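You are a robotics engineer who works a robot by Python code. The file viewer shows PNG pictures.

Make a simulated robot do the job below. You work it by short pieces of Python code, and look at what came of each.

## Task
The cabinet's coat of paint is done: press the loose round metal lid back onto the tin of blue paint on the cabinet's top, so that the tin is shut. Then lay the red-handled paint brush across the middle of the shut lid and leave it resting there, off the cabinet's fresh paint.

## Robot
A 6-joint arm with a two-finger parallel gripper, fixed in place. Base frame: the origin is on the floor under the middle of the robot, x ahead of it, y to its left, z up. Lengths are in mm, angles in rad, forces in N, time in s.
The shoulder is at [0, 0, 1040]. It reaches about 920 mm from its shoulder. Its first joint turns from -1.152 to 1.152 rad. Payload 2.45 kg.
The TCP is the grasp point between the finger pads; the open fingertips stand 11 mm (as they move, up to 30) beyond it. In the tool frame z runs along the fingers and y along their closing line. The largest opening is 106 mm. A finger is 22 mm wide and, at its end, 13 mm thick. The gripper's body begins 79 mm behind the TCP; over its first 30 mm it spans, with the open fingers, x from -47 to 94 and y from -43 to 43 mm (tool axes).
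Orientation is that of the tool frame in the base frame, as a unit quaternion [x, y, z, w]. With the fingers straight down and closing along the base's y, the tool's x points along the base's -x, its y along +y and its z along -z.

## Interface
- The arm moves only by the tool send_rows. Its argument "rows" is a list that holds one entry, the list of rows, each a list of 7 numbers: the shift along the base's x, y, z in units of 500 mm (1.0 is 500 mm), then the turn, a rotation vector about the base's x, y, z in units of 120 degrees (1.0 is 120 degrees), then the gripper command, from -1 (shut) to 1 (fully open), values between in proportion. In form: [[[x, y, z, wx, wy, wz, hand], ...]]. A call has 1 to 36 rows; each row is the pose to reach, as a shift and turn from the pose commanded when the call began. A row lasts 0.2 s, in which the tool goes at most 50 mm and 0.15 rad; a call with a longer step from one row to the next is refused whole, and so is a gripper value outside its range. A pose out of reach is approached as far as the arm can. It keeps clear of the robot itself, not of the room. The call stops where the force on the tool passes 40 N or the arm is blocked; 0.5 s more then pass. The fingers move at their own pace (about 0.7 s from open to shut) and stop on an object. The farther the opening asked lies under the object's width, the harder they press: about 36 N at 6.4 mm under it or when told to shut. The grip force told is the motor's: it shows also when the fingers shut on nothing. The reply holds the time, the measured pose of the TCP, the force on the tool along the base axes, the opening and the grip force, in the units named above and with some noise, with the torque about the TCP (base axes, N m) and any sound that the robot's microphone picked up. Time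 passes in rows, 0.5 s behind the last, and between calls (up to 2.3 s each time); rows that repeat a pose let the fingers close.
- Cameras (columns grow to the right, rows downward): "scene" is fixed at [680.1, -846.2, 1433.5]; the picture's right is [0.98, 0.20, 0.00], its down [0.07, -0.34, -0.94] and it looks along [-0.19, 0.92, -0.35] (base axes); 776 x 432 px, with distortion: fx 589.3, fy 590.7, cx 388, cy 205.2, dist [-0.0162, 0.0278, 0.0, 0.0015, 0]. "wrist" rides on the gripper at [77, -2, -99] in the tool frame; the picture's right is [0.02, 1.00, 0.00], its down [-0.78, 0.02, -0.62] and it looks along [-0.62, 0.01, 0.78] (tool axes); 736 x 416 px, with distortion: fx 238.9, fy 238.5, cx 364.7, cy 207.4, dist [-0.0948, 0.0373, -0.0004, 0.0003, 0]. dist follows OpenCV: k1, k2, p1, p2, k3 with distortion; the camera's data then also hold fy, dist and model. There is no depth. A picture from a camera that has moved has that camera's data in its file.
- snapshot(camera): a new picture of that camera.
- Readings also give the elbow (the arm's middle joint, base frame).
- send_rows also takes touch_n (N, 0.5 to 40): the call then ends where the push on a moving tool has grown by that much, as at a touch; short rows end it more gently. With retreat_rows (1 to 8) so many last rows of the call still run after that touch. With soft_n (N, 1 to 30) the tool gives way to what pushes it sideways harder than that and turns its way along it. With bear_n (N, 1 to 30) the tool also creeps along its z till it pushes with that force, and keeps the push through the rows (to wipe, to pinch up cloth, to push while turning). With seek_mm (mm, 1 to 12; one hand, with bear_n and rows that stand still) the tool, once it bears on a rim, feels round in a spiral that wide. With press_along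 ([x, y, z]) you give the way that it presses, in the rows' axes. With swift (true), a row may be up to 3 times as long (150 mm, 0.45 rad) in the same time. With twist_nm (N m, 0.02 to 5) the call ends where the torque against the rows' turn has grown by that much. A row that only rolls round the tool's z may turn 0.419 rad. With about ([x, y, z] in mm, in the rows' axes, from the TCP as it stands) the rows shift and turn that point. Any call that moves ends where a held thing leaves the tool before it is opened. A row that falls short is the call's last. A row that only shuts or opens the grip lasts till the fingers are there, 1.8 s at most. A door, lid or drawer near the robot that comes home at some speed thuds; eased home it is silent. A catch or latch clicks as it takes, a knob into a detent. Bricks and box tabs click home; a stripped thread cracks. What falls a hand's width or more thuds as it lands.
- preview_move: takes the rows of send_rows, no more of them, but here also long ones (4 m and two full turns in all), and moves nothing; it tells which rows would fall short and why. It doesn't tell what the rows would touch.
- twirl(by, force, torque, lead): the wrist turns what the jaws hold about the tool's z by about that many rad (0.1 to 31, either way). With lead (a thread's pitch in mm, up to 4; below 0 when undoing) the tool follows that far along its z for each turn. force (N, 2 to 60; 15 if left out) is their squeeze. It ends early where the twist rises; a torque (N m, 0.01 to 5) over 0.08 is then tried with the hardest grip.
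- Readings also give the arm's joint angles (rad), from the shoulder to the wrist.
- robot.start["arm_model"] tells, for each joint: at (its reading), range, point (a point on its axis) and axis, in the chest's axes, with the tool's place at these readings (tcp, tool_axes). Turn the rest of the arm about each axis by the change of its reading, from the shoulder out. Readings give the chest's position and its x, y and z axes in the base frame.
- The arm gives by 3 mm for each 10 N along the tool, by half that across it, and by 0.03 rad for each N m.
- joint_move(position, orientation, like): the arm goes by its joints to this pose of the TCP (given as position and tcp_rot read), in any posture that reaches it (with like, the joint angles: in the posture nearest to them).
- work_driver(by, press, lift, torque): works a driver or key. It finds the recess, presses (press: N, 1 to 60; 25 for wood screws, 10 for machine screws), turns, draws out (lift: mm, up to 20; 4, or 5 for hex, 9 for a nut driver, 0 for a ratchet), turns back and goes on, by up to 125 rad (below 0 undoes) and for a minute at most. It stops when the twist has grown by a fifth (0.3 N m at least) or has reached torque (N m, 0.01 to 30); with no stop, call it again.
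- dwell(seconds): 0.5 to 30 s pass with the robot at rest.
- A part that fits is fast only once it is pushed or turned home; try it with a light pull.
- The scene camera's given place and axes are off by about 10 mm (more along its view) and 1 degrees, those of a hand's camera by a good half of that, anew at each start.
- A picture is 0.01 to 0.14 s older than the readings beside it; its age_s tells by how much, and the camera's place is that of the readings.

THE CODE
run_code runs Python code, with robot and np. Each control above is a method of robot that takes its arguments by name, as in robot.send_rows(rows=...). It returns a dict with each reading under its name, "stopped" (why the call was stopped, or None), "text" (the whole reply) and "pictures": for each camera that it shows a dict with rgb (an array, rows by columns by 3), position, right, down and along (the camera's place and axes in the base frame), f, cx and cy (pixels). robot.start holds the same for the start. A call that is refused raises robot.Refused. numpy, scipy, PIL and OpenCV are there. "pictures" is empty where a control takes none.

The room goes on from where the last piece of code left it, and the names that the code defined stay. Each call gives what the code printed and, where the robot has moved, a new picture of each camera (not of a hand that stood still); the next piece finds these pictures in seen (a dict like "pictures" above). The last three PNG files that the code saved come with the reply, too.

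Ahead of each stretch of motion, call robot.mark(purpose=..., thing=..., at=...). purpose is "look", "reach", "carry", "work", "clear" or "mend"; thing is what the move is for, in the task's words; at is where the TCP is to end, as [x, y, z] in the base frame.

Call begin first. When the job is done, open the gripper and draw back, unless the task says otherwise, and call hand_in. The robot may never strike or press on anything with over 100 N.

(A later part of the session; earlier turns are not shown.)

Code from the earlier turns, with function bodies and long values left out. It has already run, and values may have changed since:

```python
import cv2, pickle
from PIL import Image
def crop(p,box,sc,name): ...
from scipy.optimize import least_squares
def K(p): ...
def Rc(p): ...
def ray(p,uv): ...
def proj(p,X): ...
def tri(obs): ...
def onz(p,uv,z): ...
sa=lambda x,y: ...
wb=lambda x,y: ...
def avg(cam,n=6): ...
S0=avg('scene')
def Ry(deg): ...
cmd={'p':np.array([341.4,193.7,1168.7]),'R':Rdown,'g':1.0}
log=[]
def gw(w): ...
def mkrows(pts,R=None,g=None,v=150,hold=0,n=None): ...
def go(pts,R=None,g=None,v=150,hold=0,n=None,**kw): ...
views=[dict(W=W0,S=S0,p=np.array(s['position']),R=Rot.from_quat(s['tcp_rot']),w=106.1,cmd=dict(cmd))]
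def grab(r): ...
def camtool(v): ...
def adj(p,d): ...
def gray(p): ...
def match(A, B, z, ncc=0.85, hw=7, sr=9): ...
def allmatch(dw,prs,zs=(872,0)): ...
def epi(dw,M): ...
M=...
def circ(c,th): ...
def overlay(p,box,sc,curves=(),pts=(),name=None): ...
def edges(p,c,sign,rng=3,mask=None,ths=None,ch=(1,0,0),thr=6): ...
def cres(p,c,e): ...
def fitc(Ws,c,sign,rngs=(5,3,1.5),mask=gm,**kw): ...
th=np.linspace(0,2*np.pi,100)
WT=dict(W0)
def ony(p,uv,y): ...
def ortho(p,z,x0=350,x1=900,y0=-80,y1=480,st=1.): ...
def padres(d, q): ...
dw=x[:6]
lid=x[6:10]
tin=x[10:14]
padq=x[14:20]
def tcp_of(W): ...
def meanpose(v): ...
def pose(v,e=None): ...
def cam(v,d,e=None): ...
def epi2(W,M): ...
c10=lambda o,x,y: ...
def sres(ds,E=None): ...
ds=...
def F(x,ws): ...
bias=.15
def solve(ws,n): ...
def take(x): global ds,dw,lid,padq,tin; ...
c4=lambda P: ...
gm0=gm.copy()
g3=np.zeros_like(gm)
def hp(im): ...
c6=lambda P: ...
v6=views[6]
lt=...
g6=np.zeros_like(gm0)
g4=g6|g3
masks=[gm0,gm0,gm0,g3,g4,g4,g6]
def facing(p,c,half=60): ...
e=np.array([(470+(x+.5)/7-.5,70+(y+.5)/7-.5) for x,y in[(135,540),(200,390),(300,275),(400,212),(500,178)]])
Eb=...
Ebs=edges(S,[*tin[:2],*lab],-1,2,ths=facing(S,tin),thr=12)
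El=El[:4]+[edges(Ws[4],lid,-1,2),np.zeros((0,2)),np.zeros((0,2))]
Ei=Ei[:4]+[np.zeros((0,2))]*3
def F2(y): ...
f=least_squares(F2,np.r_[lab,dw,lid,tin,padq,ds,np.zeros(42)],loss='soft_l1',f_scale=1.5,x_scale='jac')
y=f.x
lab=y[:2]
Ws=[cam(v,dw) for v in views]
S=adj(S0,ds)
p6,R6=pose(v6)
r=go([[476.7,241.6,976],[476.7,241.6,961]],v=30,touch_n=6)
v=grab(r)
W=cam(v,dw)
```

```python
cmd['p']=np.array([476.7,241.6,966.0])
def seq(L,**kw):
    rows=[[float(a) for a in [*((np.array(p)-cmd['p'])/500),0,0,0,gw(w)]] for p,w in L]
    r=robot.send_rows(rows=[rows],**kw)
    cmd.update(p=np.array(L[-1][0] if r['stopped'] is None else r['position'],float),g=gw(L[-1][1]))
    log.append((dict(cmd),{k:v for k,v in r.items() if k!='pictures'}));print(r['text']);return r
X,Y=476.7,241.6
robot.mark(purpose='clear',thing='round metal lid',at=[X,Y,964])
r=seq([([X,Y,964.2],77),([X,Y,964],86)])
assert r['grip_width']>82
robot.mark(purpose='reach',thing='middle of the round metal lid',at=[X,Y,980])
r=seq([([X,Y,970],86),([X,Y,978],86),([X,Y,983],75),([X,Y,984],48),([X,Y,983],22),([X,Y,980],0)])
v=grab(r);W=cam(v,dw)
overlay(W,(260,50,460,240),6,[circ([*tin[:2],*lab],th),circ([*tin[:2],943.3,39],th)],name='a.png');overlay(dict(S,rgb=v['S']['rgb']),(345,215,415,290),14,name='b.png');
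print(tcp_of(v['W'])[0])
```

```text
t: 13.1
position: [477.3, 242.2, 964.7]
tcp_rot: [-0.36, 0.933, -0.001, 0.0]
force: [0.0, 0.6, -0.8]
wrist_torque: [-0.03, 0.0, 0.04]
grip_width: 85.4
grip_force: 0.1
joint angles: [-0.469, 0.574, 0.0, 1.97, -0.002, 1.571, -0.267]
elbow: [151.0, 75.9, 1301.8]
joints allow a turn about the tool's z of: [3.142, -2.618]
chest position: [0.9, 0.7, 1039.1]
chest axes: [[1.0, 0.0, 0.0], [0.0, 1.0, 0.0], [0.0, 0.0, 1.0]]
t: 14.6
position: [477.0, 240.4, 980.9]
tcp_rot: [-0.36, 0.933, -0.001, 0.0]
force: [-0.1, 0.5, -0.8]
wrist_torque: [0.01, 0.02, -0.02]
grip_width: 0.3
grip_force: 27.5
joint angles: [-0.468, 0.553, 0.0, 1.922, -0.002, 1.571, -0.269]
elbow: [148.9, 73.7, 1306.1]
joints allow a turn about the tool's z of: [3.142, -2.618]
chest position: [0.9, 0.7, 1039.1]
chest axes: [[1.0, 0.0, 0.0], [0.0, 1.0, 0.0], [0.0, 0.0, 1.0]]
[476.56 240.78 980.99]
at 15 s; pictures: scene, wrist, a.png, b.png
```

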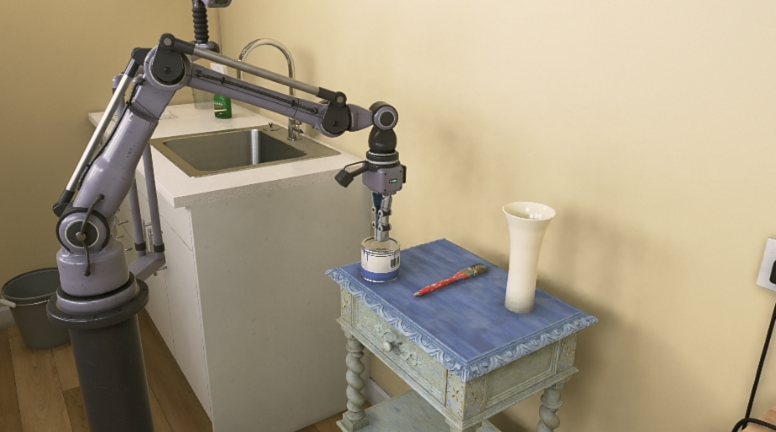

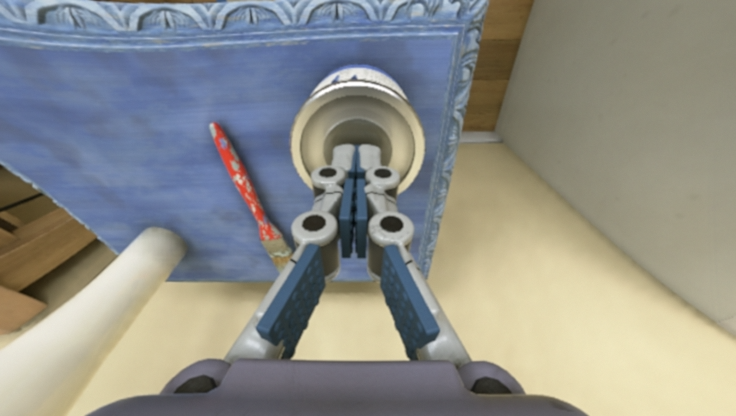

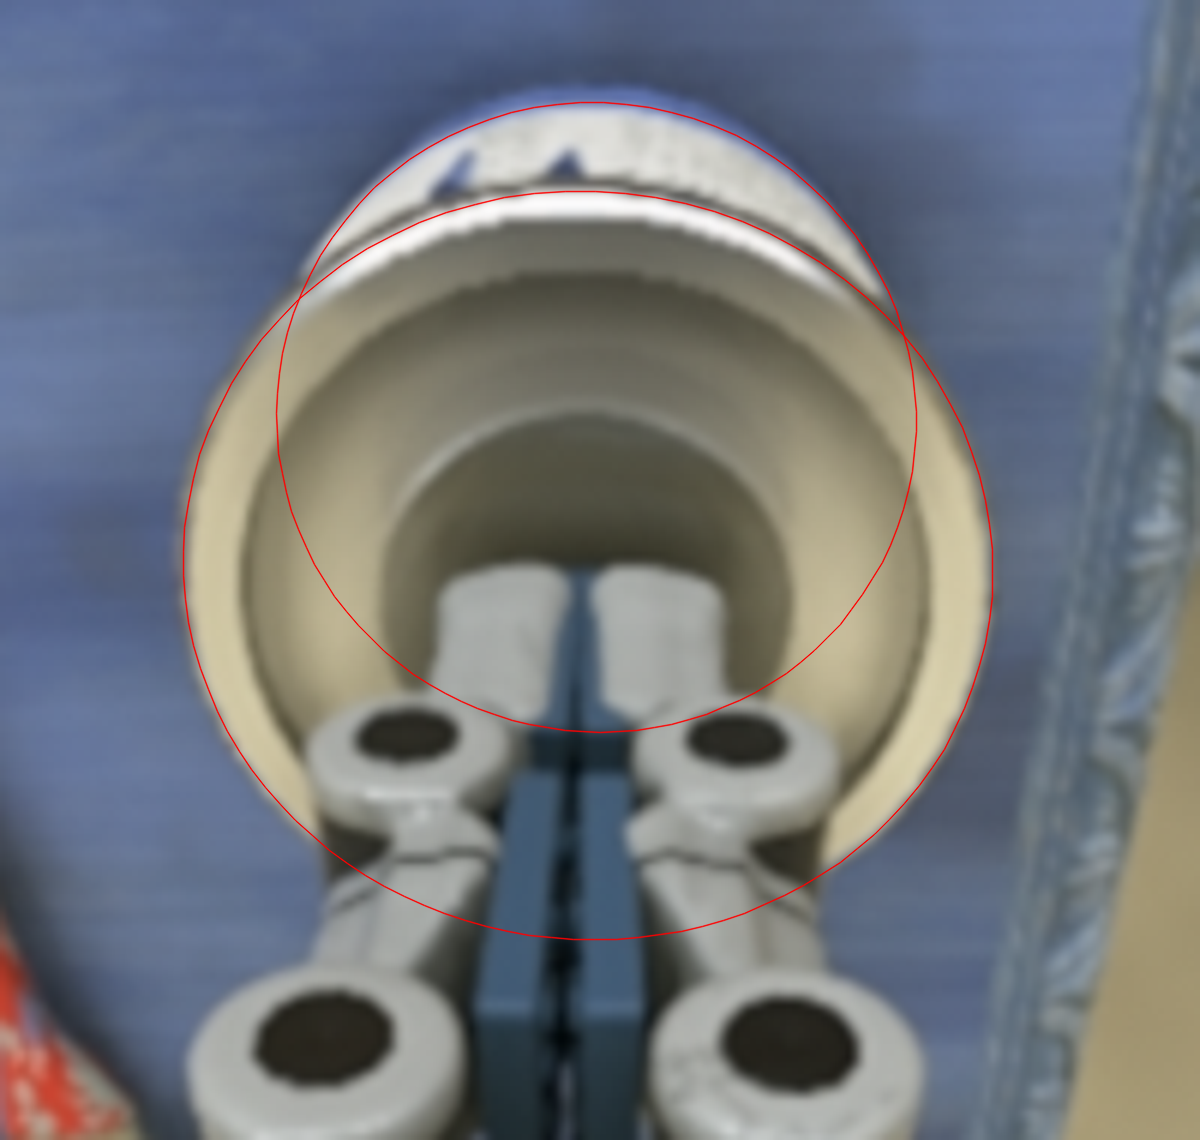

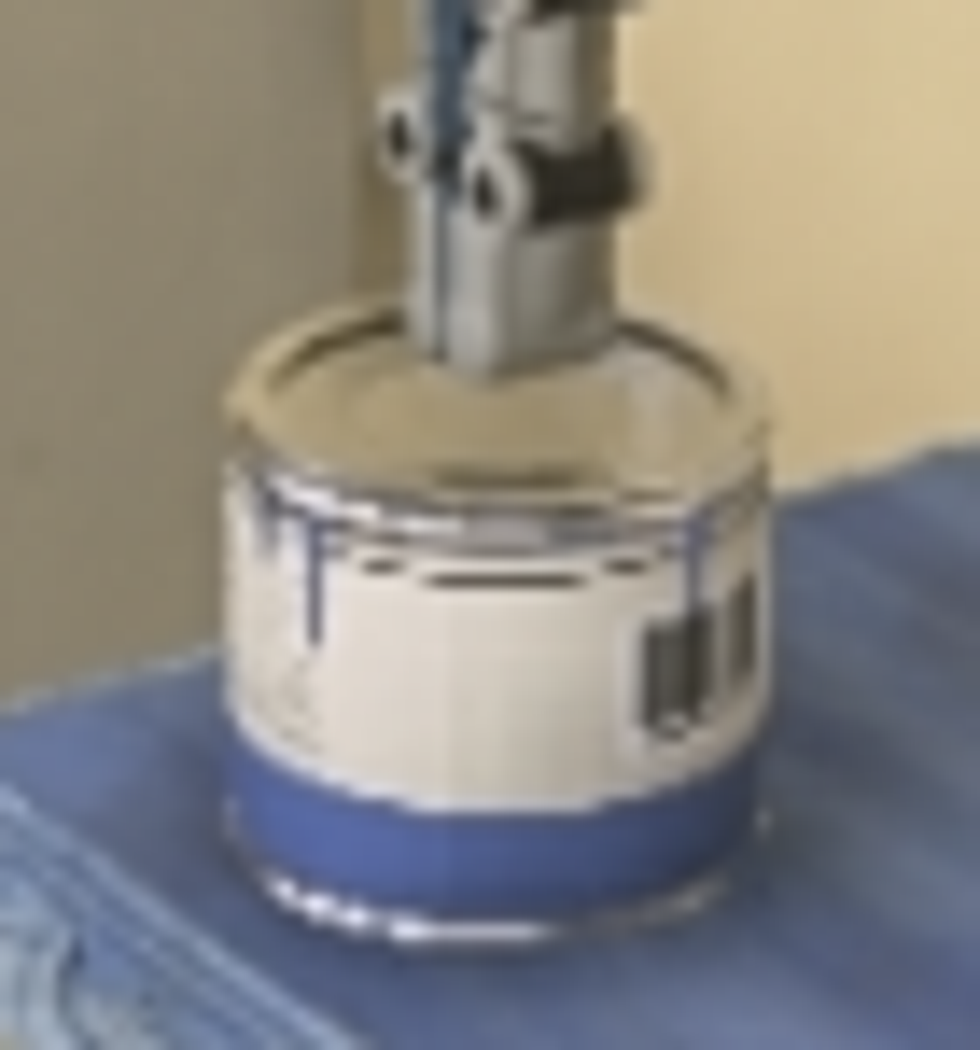

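```python
pre=views[-1]
robot.mark(purpose='work',thing='round metal lid',at=[X,Y,969])
r=seq([([X,Y,z],0) for z in(976,972,969,966,963.5,961.5,960.5,960.5,960.5)])
v=grab(r);v['nocmd']=True;W=cam(v,dw)
overlay(W,(260,50,460,240),6,[circ([*tin[:2],*lab],th),circ([*tin[:2],943.3,39],th)],name='a.png');overlay(dict(S,rgb=v['S']['rgb']),(345,215,415,290),14,name='b.png');
print(tcp_of(v['W'])[0])
```

```text
t: 16.5
position: [477.0, 241.6, 972.6]
tcp_rot: [-0.36, 0.933, 0.0, 0.001]
force: [0.7, 0.8, 32.8]
mean force: [0.78, 0.58, 32.27]
wrist_torque: [-0.01, 0.0, -0.01]
grip_width: 0.3
grip_force: 30.2
joint angles: [-0.468, 0.564, 0.0, 1.946, -0.002, 1.569, -0.269]
elbow: [147.7, 75.5, 1300.8]
joints allow a turn about the tool's z of: [3.142, -2.618]
chest position: [0.6, 0.5, 1039.1]
chest axes: [[1.0, 0.0, 0.0004], [0.0, 1.0, 0.0002], [-0.0004, -0.0002, 1.0]]
heard: snap
[476.32 241.9  972.23]
at 17 s; pictures: scene, wrist, a.png, b.png
```

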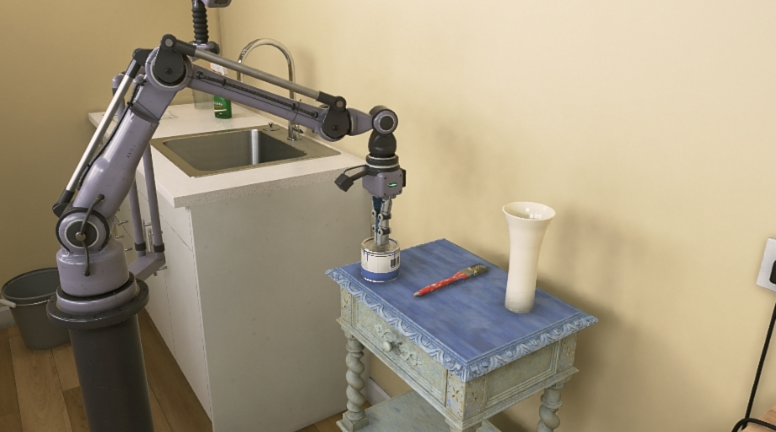

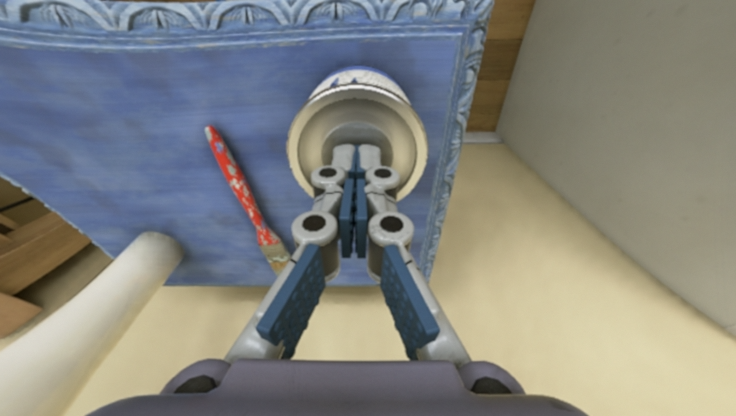

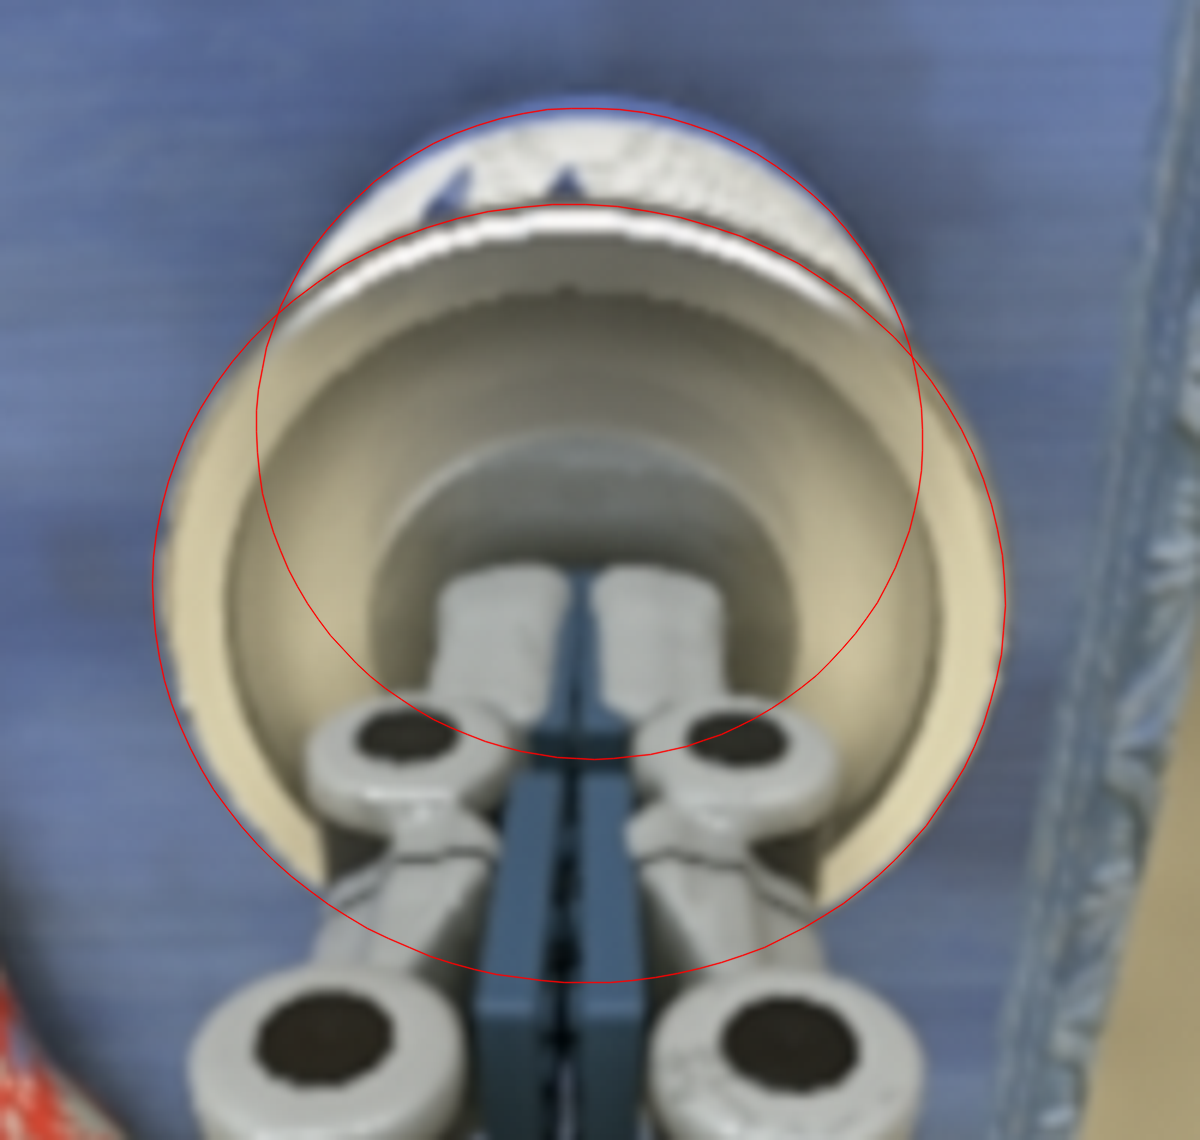

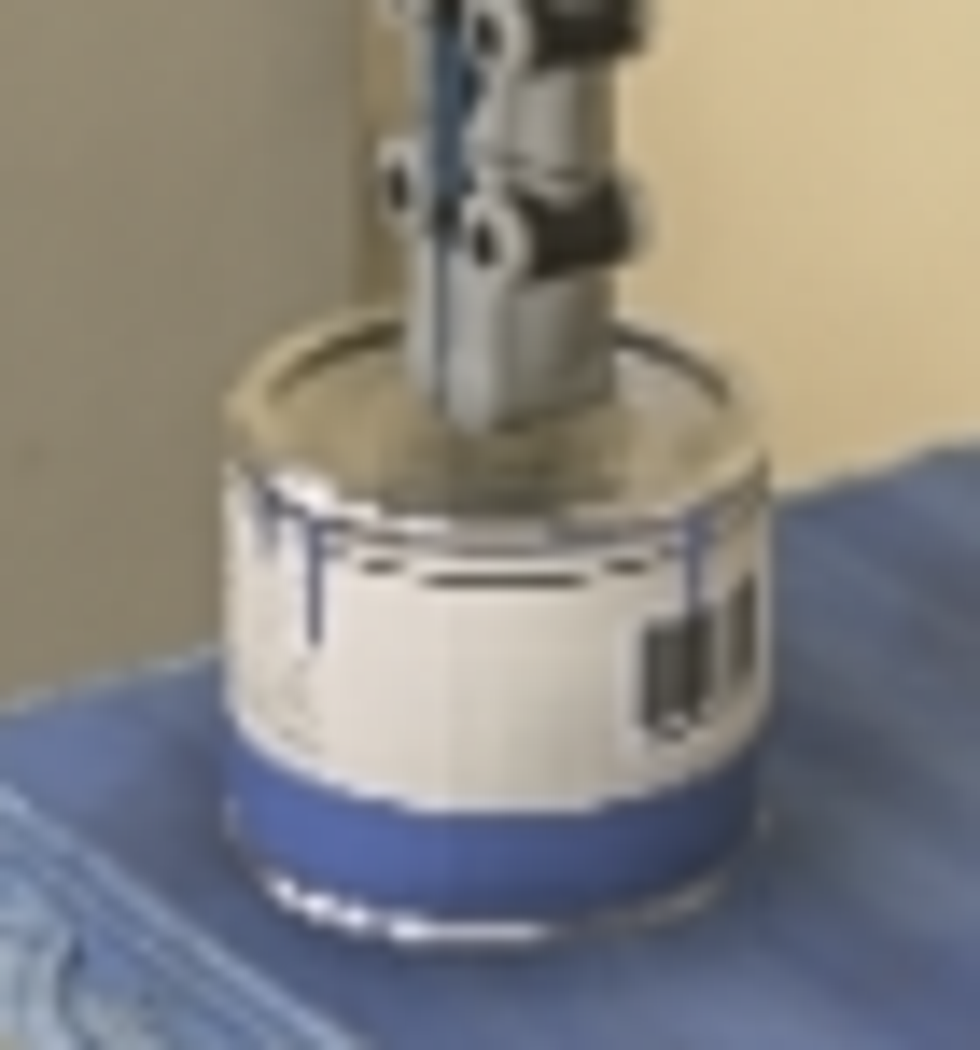

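```python
Ws=[cam(v,dw) for v in views]
e0=tri([(Ws[2],(397.8,146)),(Ws[3],(534.5,116.5)),(Ws[4],(575,137)),(Ws[6],(220,121)),(Ws[7],(204,128.5))]);print(e0)
e1=tri([(Ws[2],(419.5,273)),(Ws[1],(401,254)),(Ws[6],(294,268)),(Ws[7],(289,282)),(Ws[3],(479,297))]);print(e1)
b0=e0[0];bd=(e1[0]-b0)[:2];print(np.linalg.norm(bd),np.degrees(np.arctan2(bd[1],bd[0])));bd/=np.linalg.norm(bd);bn=np.array([-bd[1],bd[0]])
def strip(p,z,b0=b0,bd=bd,k=6):
    bn=np.array([-bd[1],bd[0]])
    a,b=np.meshgrid(np.arange(-15,225,1/k),np.arange(25,-25,-1/k))
    XY=b0[:2]+a.ravel()[:,None]*bd+b.ravel()[:,None]*bn
    m=proj(p,np.c_[XY,np.full(len(XY),z)]).reshape(*a.shape,2).astype(np.float32)
    im=np.clip(cv2.remap(p['rgb'].astype(np.float32),m[...,0],m[...,1],cv2.INTER_CUBIC),0,255).astype(np.uint8)
    for t in range(0,221,20):
        cv2.line(im,((t+15)*k,0),((t+15)*k,25),(255,255,0),1);cv2.putText(im,str(t),((t+15)*k+3,20),0,.5,(255,255,0),1);cv2.circle(im,((t+15)*k,25*k),2,(0,255,0),-1)
    return im
Image.fromarray(np.vstack([strip(p,881) for p in(Ws[1],Ws[2],Ws[5],Ws[9],S)])).save('a.png')
```

```text
(array([560.16, 154.45, 879.83]), [np.float64(0.3), np.float64(0.4), np.float64(0.2), np.float64(0.5), np.float64(0.3)])
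(array([687.82, 313.7 , 880.74]), [np.float64(1.0), np.float64(0.9), np.float64(0.8), np.float64(1.0), np.float64(0.5)])
204.10328169644077 51.282895678259415
at 17 s; pictures: a.png
```

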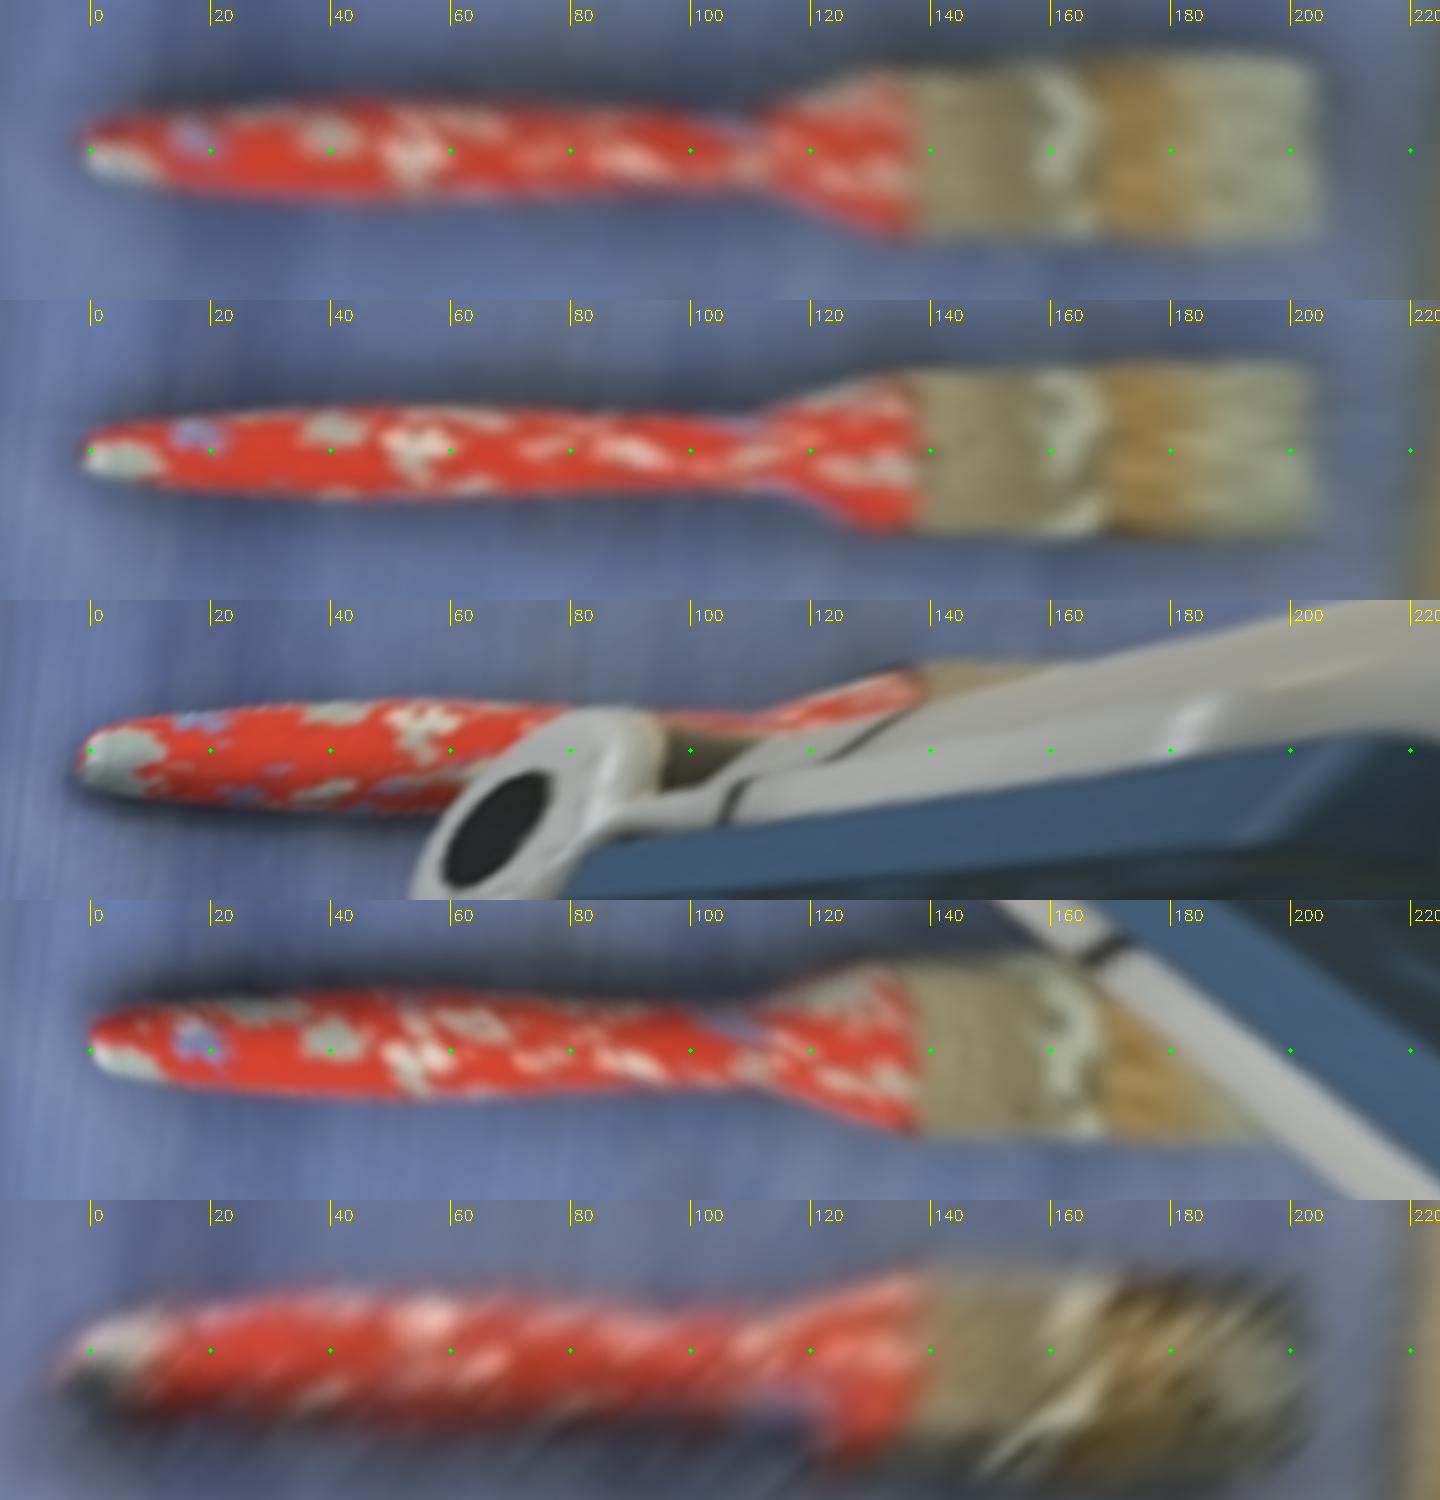

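```python
G=np.r_[b0[:2]+96*bd,906.2];print(G)
pts=[[X,Y,982],[X+12,Y-1,996],[550,236,994],[608,230.5,962],[G[0],G[1],928],G]
rows=mkrows(pts,Ry(51.3),gw(36),v=170)[0];print(np.array(rows)[:,:3]*500+cmd['p'])
robot.mark(purpose='reach',thing='red-handled paint brush',at=[float(a) for a in G])
for i,row in enumerate(rows): row[6]=gw(36*np.clip((i-2)/4,0,1))
r=robot.send_rows(rows=[rows]);print(r['text']);assert r['stopped'] is None
cmd.update(p=G,R=Ry(51.3),g=gw(36))
v=grab(r);W=cam(v,dw)
overlay(W,(230,0,490,300),4,name='a.png');overlay(dict(S,rgb=v['S']['rgb']),(345,215,505,310),9,name='b.png');
Image.fromarray(np.hstack([overlay(q['S'],(355,228,407,268),12) for q in(views[0],pre,v)])).save('c.png')
```

```text
[620.2  229.35 906.2 ]
[[476.7  241.6  967.42]
 [476.94 241.58 983.82]
 [496.02 240.03 995.95]
 [527.5  237.75 995.13]
 [561.14 235.02 992.07]
 [593.45 231.92 976.11]
 [612.33 230.09 954.89]
 [620.16 229.35 929.66]
 [620.2  229.35 912.63]
 [620.2  229.35 906.2 ]]
t: 18.8
position: [620.8, 228.1, 906.9]
tcp_rot: [-0.433, 0.901, 0.0, 0.0]
force: [-1.2, -1.9, 4.2]
wrist_torque: [-0.04, 0.05, -0.02]
grip_width: 36.4
grip_force: 0.1
joint angles: [-0.353, 1.096, 0.0, 1.744, 0.0, 1.571, -0.543]
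elbow: [260.6, 98.0, 1184.0]
joints allow a turn about the tool's z of: [3.491, -2.443]
chest position: [0.8, 0.7, 1039.1]
chest axes: [[1.0, 0.0, 0.0001], [0.0, 1.0, 0.0], [-0.0001, 0.0, 1.0]]
at 19 s; pictures: scene, wrist, a.png, b.png, c.png
```

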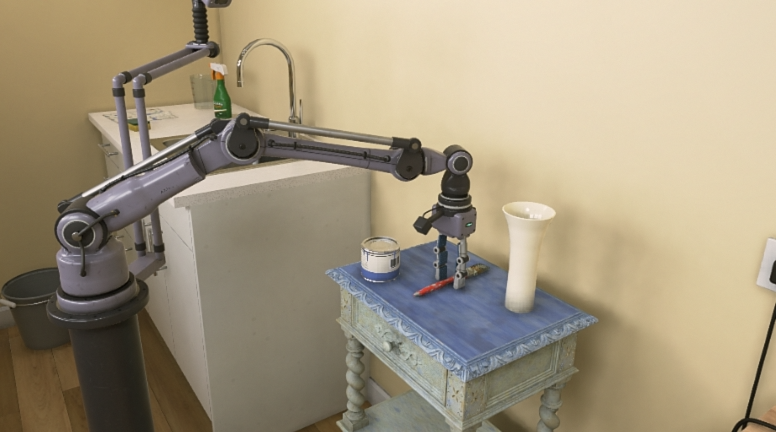

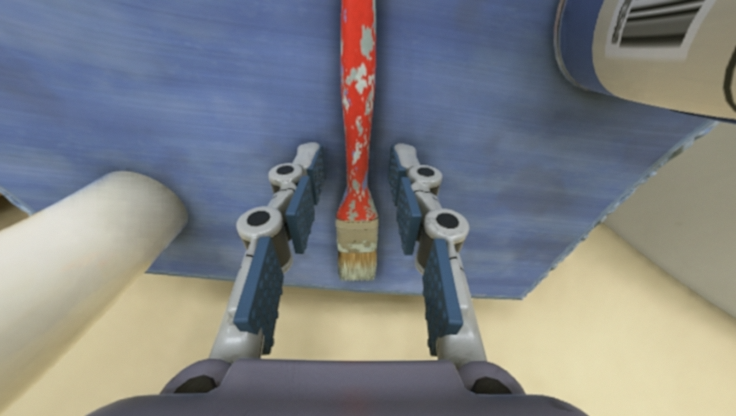

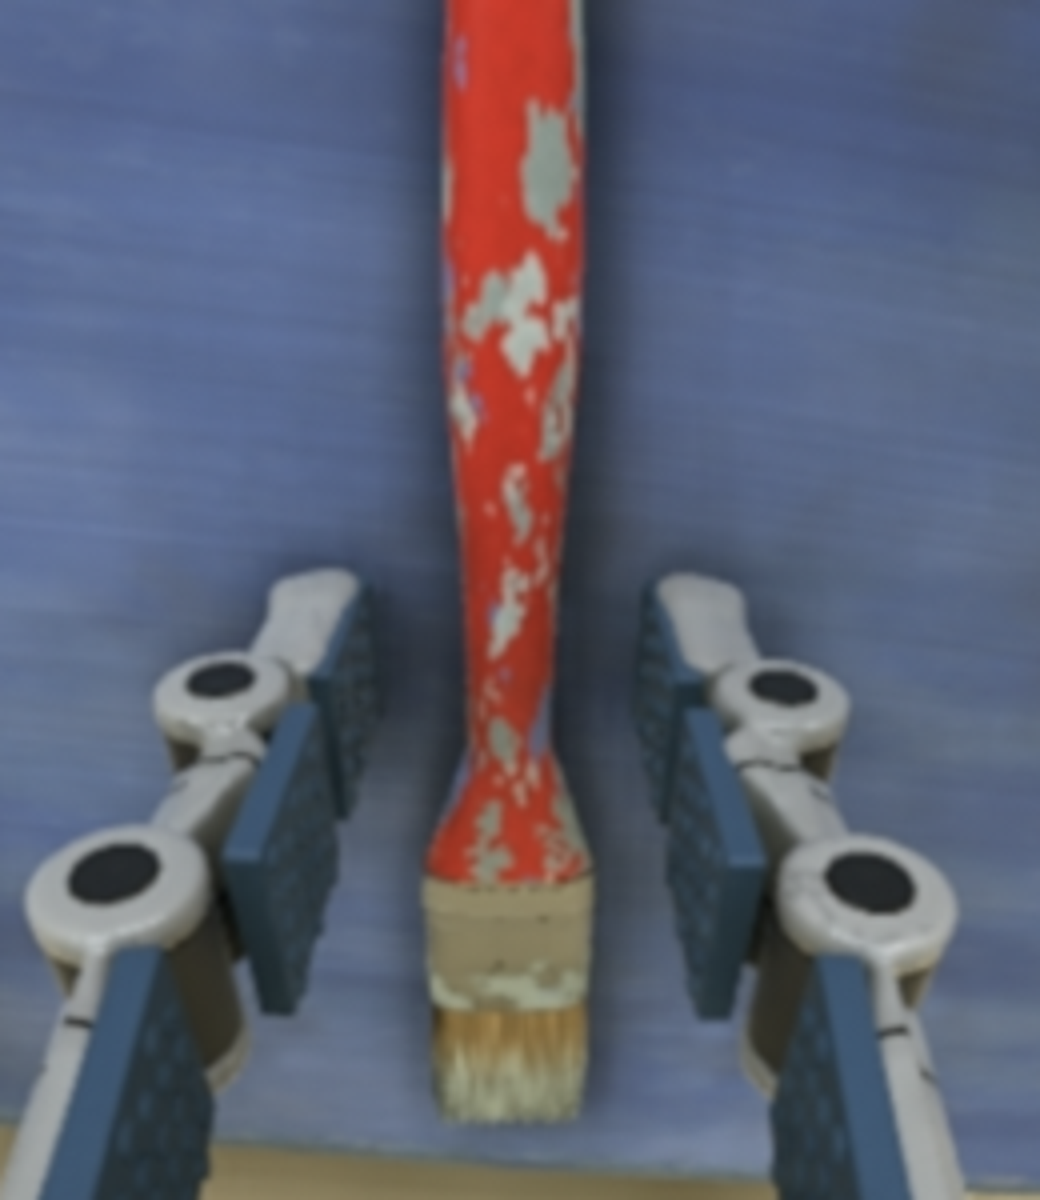

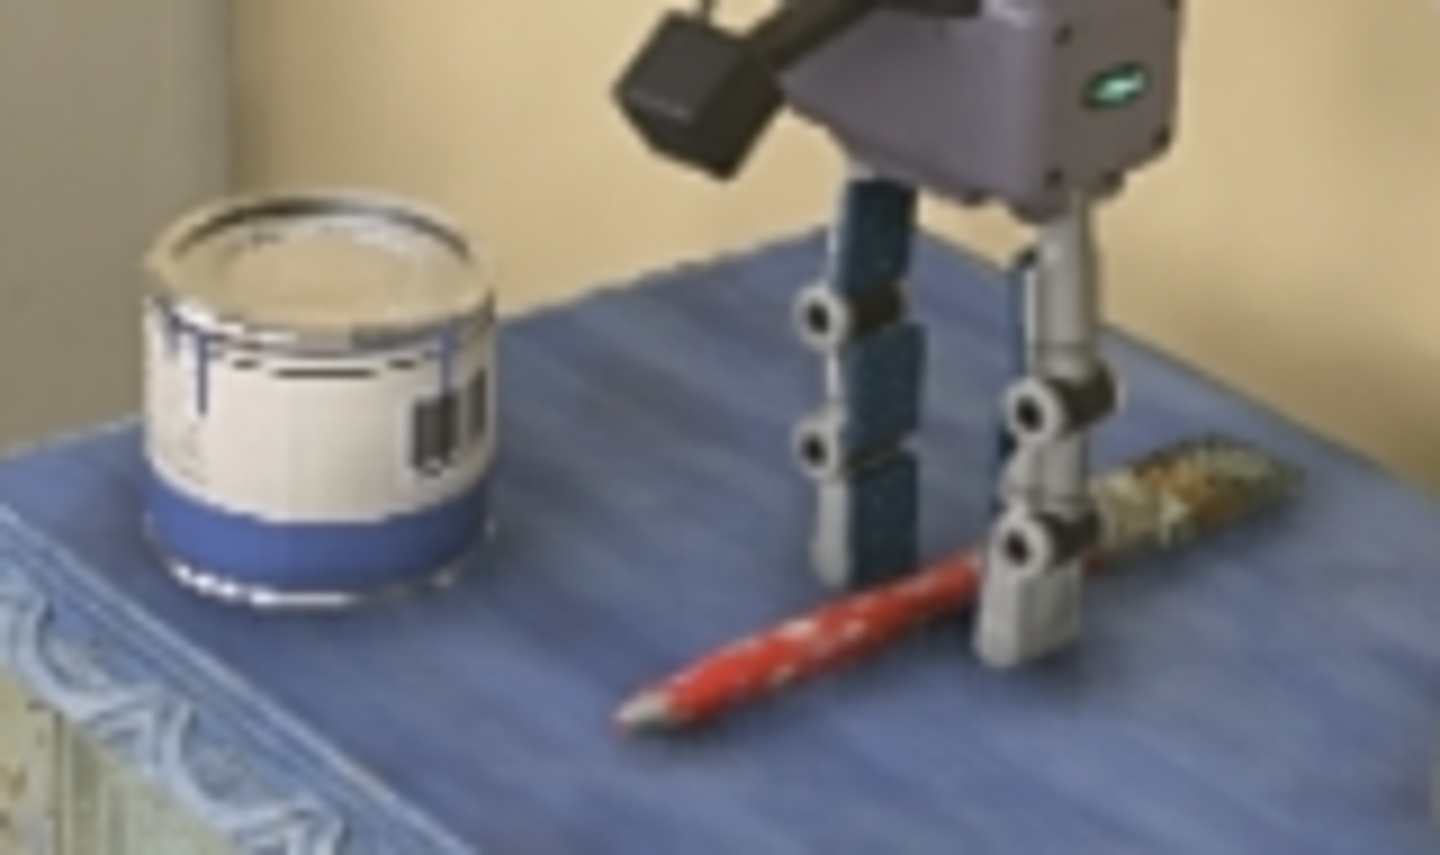

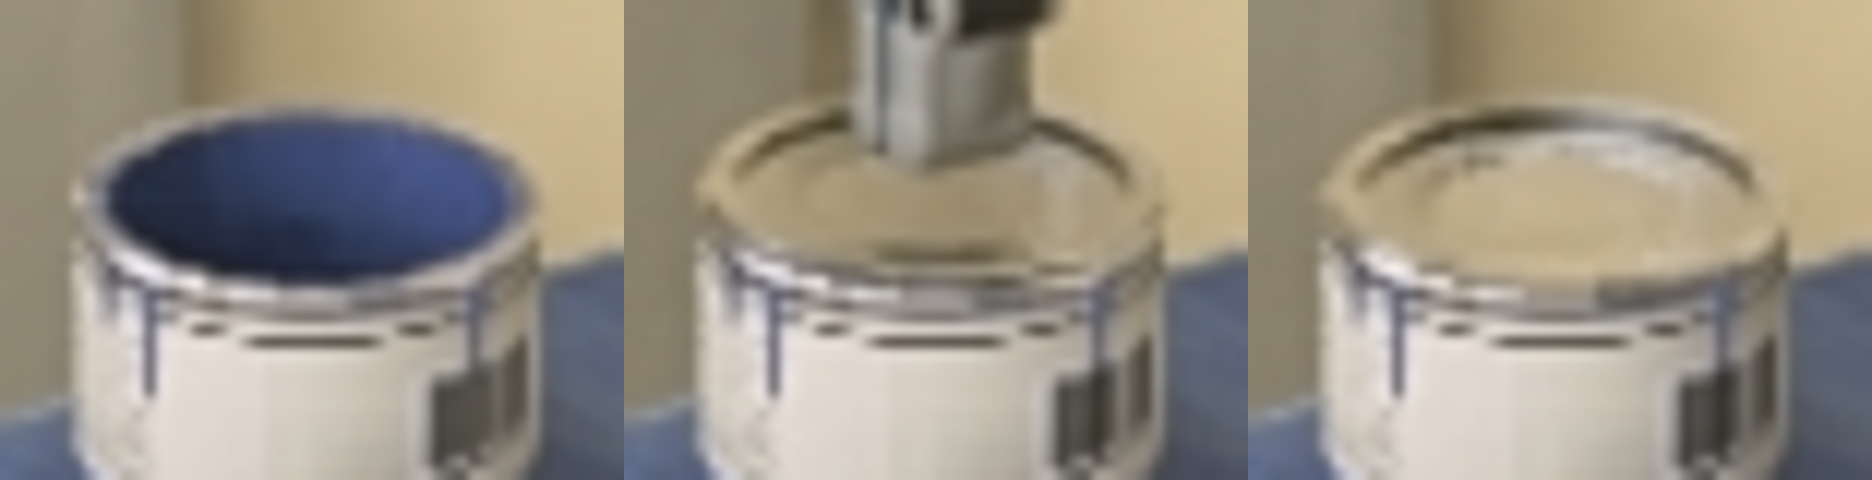

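```python
G2=G+[0,0,2.3]
r=seq([(G2,36),(G2,33),(G2,20),(G2,8),(G2,4)])
v=grab(r);W=cam(v,dw);print(tcp_of(v['W'])[0])
overlay(W,(230,0,490,300),4,name='a.png');overlay(dict(S,rgb=v['S']['rgb']),(345,215,505,310),9,name='b.png');
```

```text
t: 20.2
position: [620.9, 228.7, 909.1]
tcp_rot: [-0.433, 0.901, 0.0, 0.0]
force: [0.3, 0.4, 1.0]
mean force: [0.07, 0.01, -0.04]
wrist_torque: [0.01, 0.01, 0.0]
grip_width: 13.3
grip_force: 34.0
joint angles: [-0.353, 1.096, 0.0, 1.738, 0.0, 1.571, -0.545]
elbow: [260.6, 98.0, 1184.0]
joints allow a turn about the tool's z of: [3.491, -2.443]
chest position: [0.9, 0.7, 1039.1]
chest axes: [[1.0, 0.0, 0.0], [0.0, 1.0, 0.0], [0.0, 0.0, 1.0]]
[618.94 230.2  908.74]
at 20 s; pictures: scene, wrist, a.png, b.png
```

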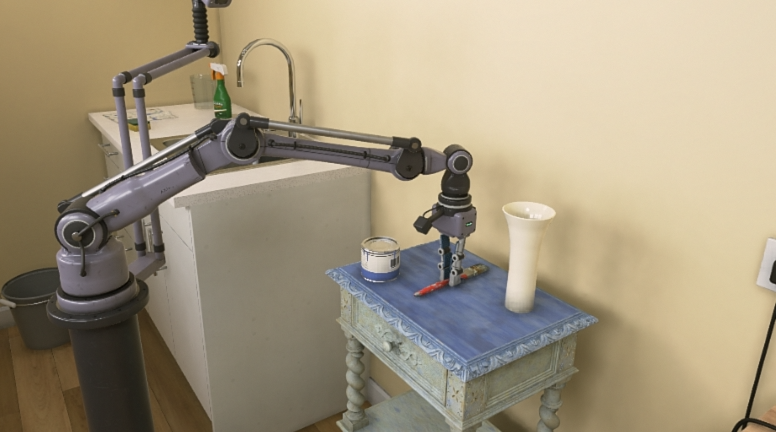

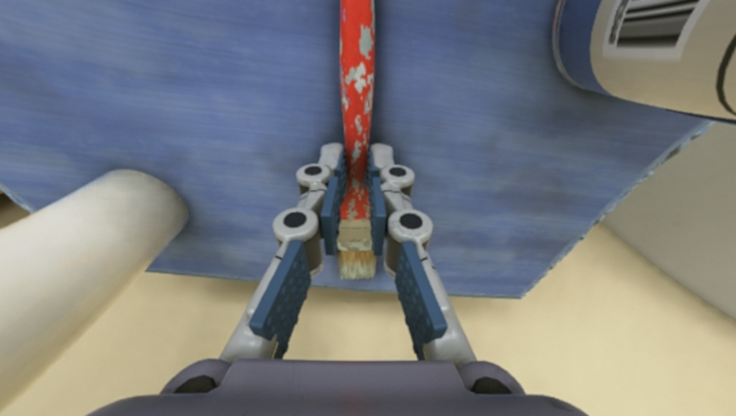

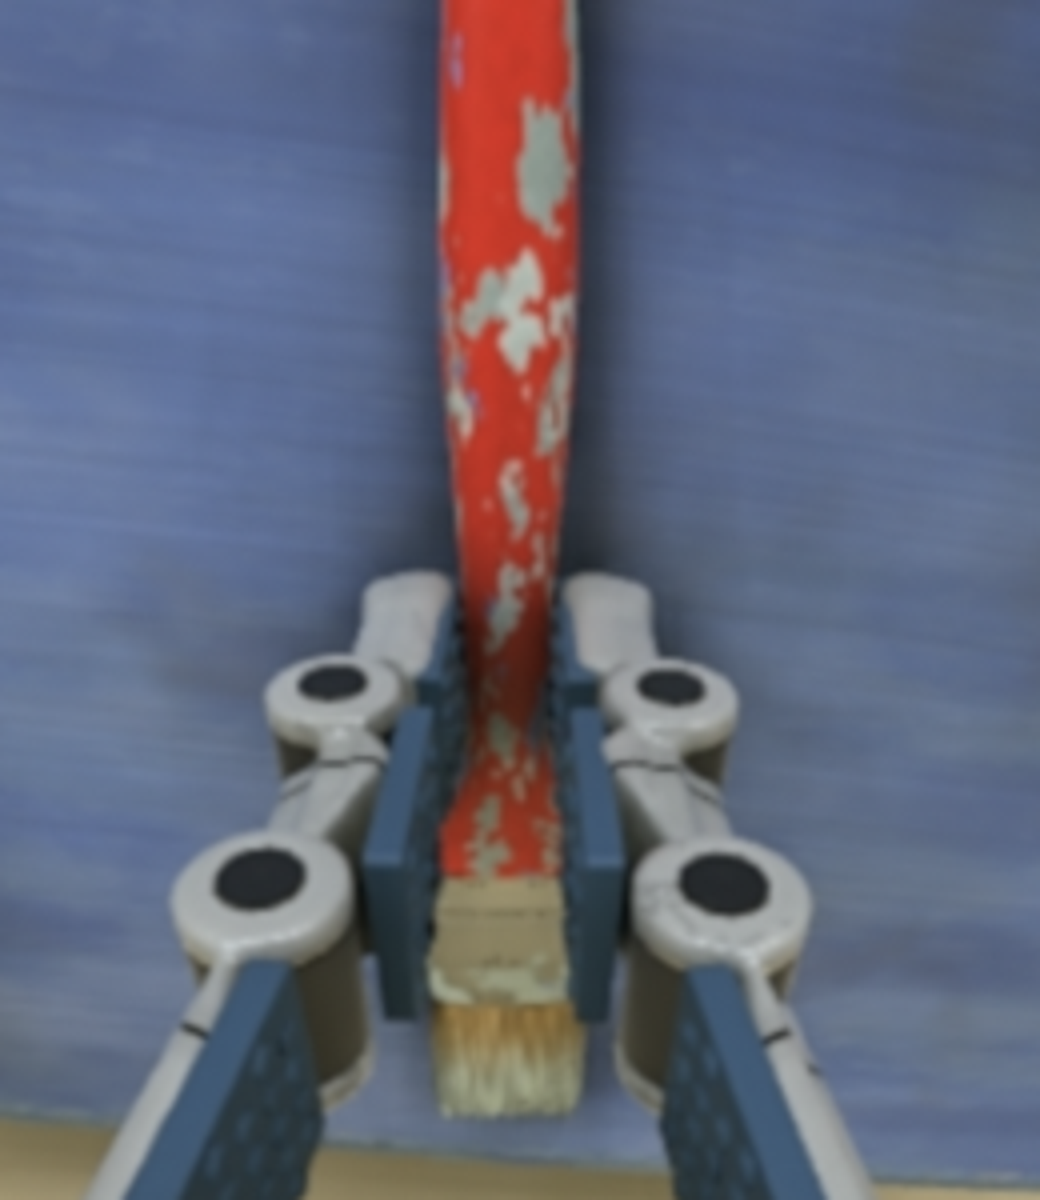

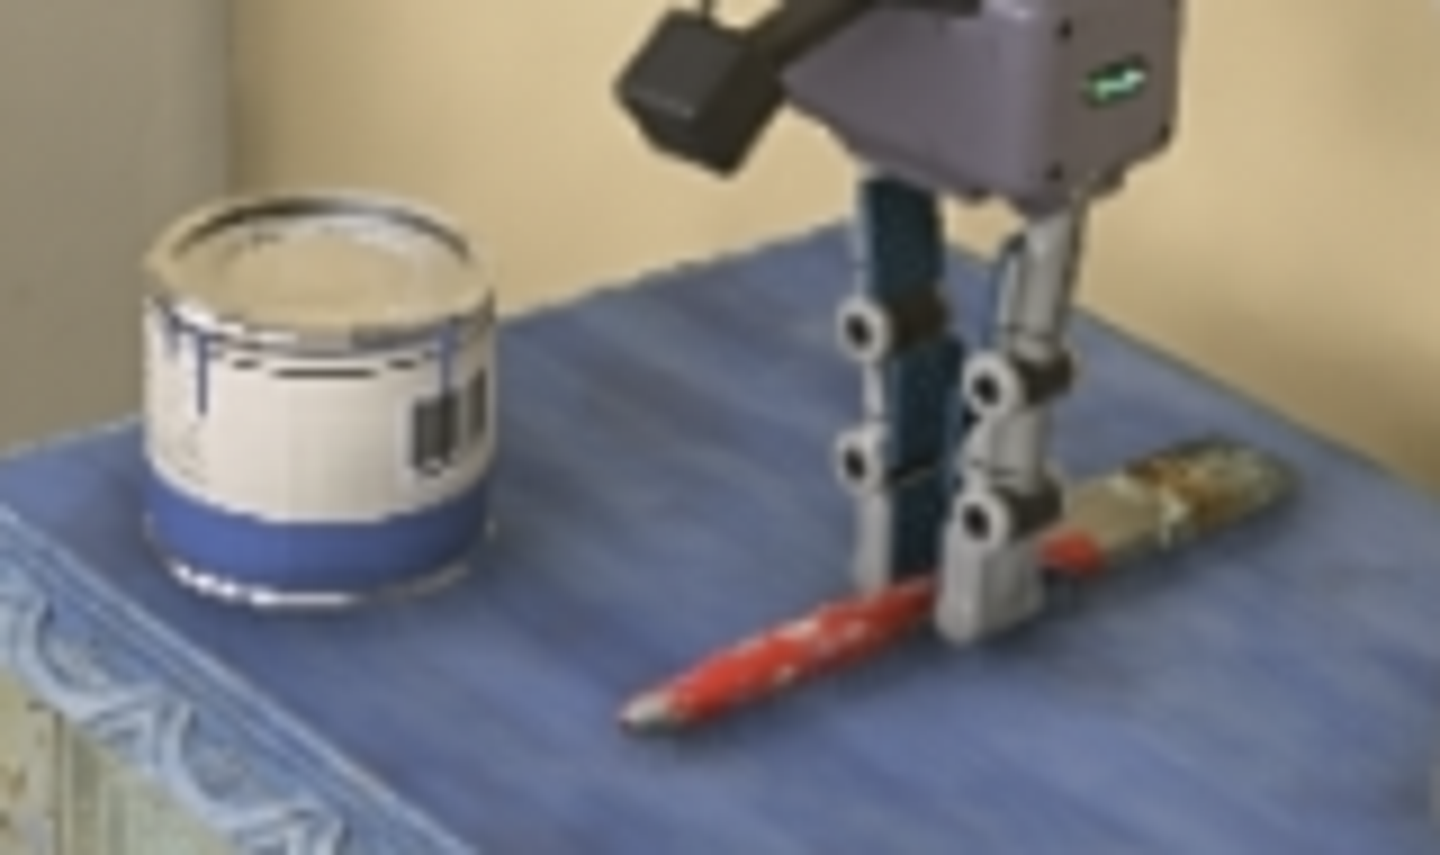

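```python
T=np.array([476.6,241.3])-13*bd
robot.mark(purpose='carry',thing='red-handled paint brush',at=[float(T[0]),float(T[1]),975])
r=go([[616,229.4,945],[575,230,993],[510,230.8,1000],[T[0],T[1],987]],v=160)
v=grab(r);W=cam(v,dw);print(tcp_of(v['W'])[0])
overlay(W,(230,0,490,300),4,[circ([*tin[:2],941.8,39],th)],name='a.png');overlay(dict(S,rgb=v['S']['rgb']),(320,195,440,295),10,name='b.png');
```

```text
t: 22.6
position: [469.1, 231.0, 988.4]
tcp_rot: [-0.433, 0.901, 0.0, 0.0]
force: [-0.2, -0.1, -0.2]
wrist_torque: [0.01, 0.0, 0.01]
grip_width: 13.3
grip_force: 33.7
joint angles: [-0.459, 0.51, 0.0, 1.923, 0.0, 1.571, -0.438]
elbow: [136.2, 66.3, 1310.2]
joints allow a turn about the tool's z of: [3.316, -2.443]
chest position: [0.9, 0.7, 1039.1]
chest axes: [[1.0, 0.0, 0.0], [0.0, 1.0, 0.0], [0.0, 0.0, 1.0]]
[468.73 232.34 988.19]
at 23 s; pictures: scene, wrist, a.png, b.png
```

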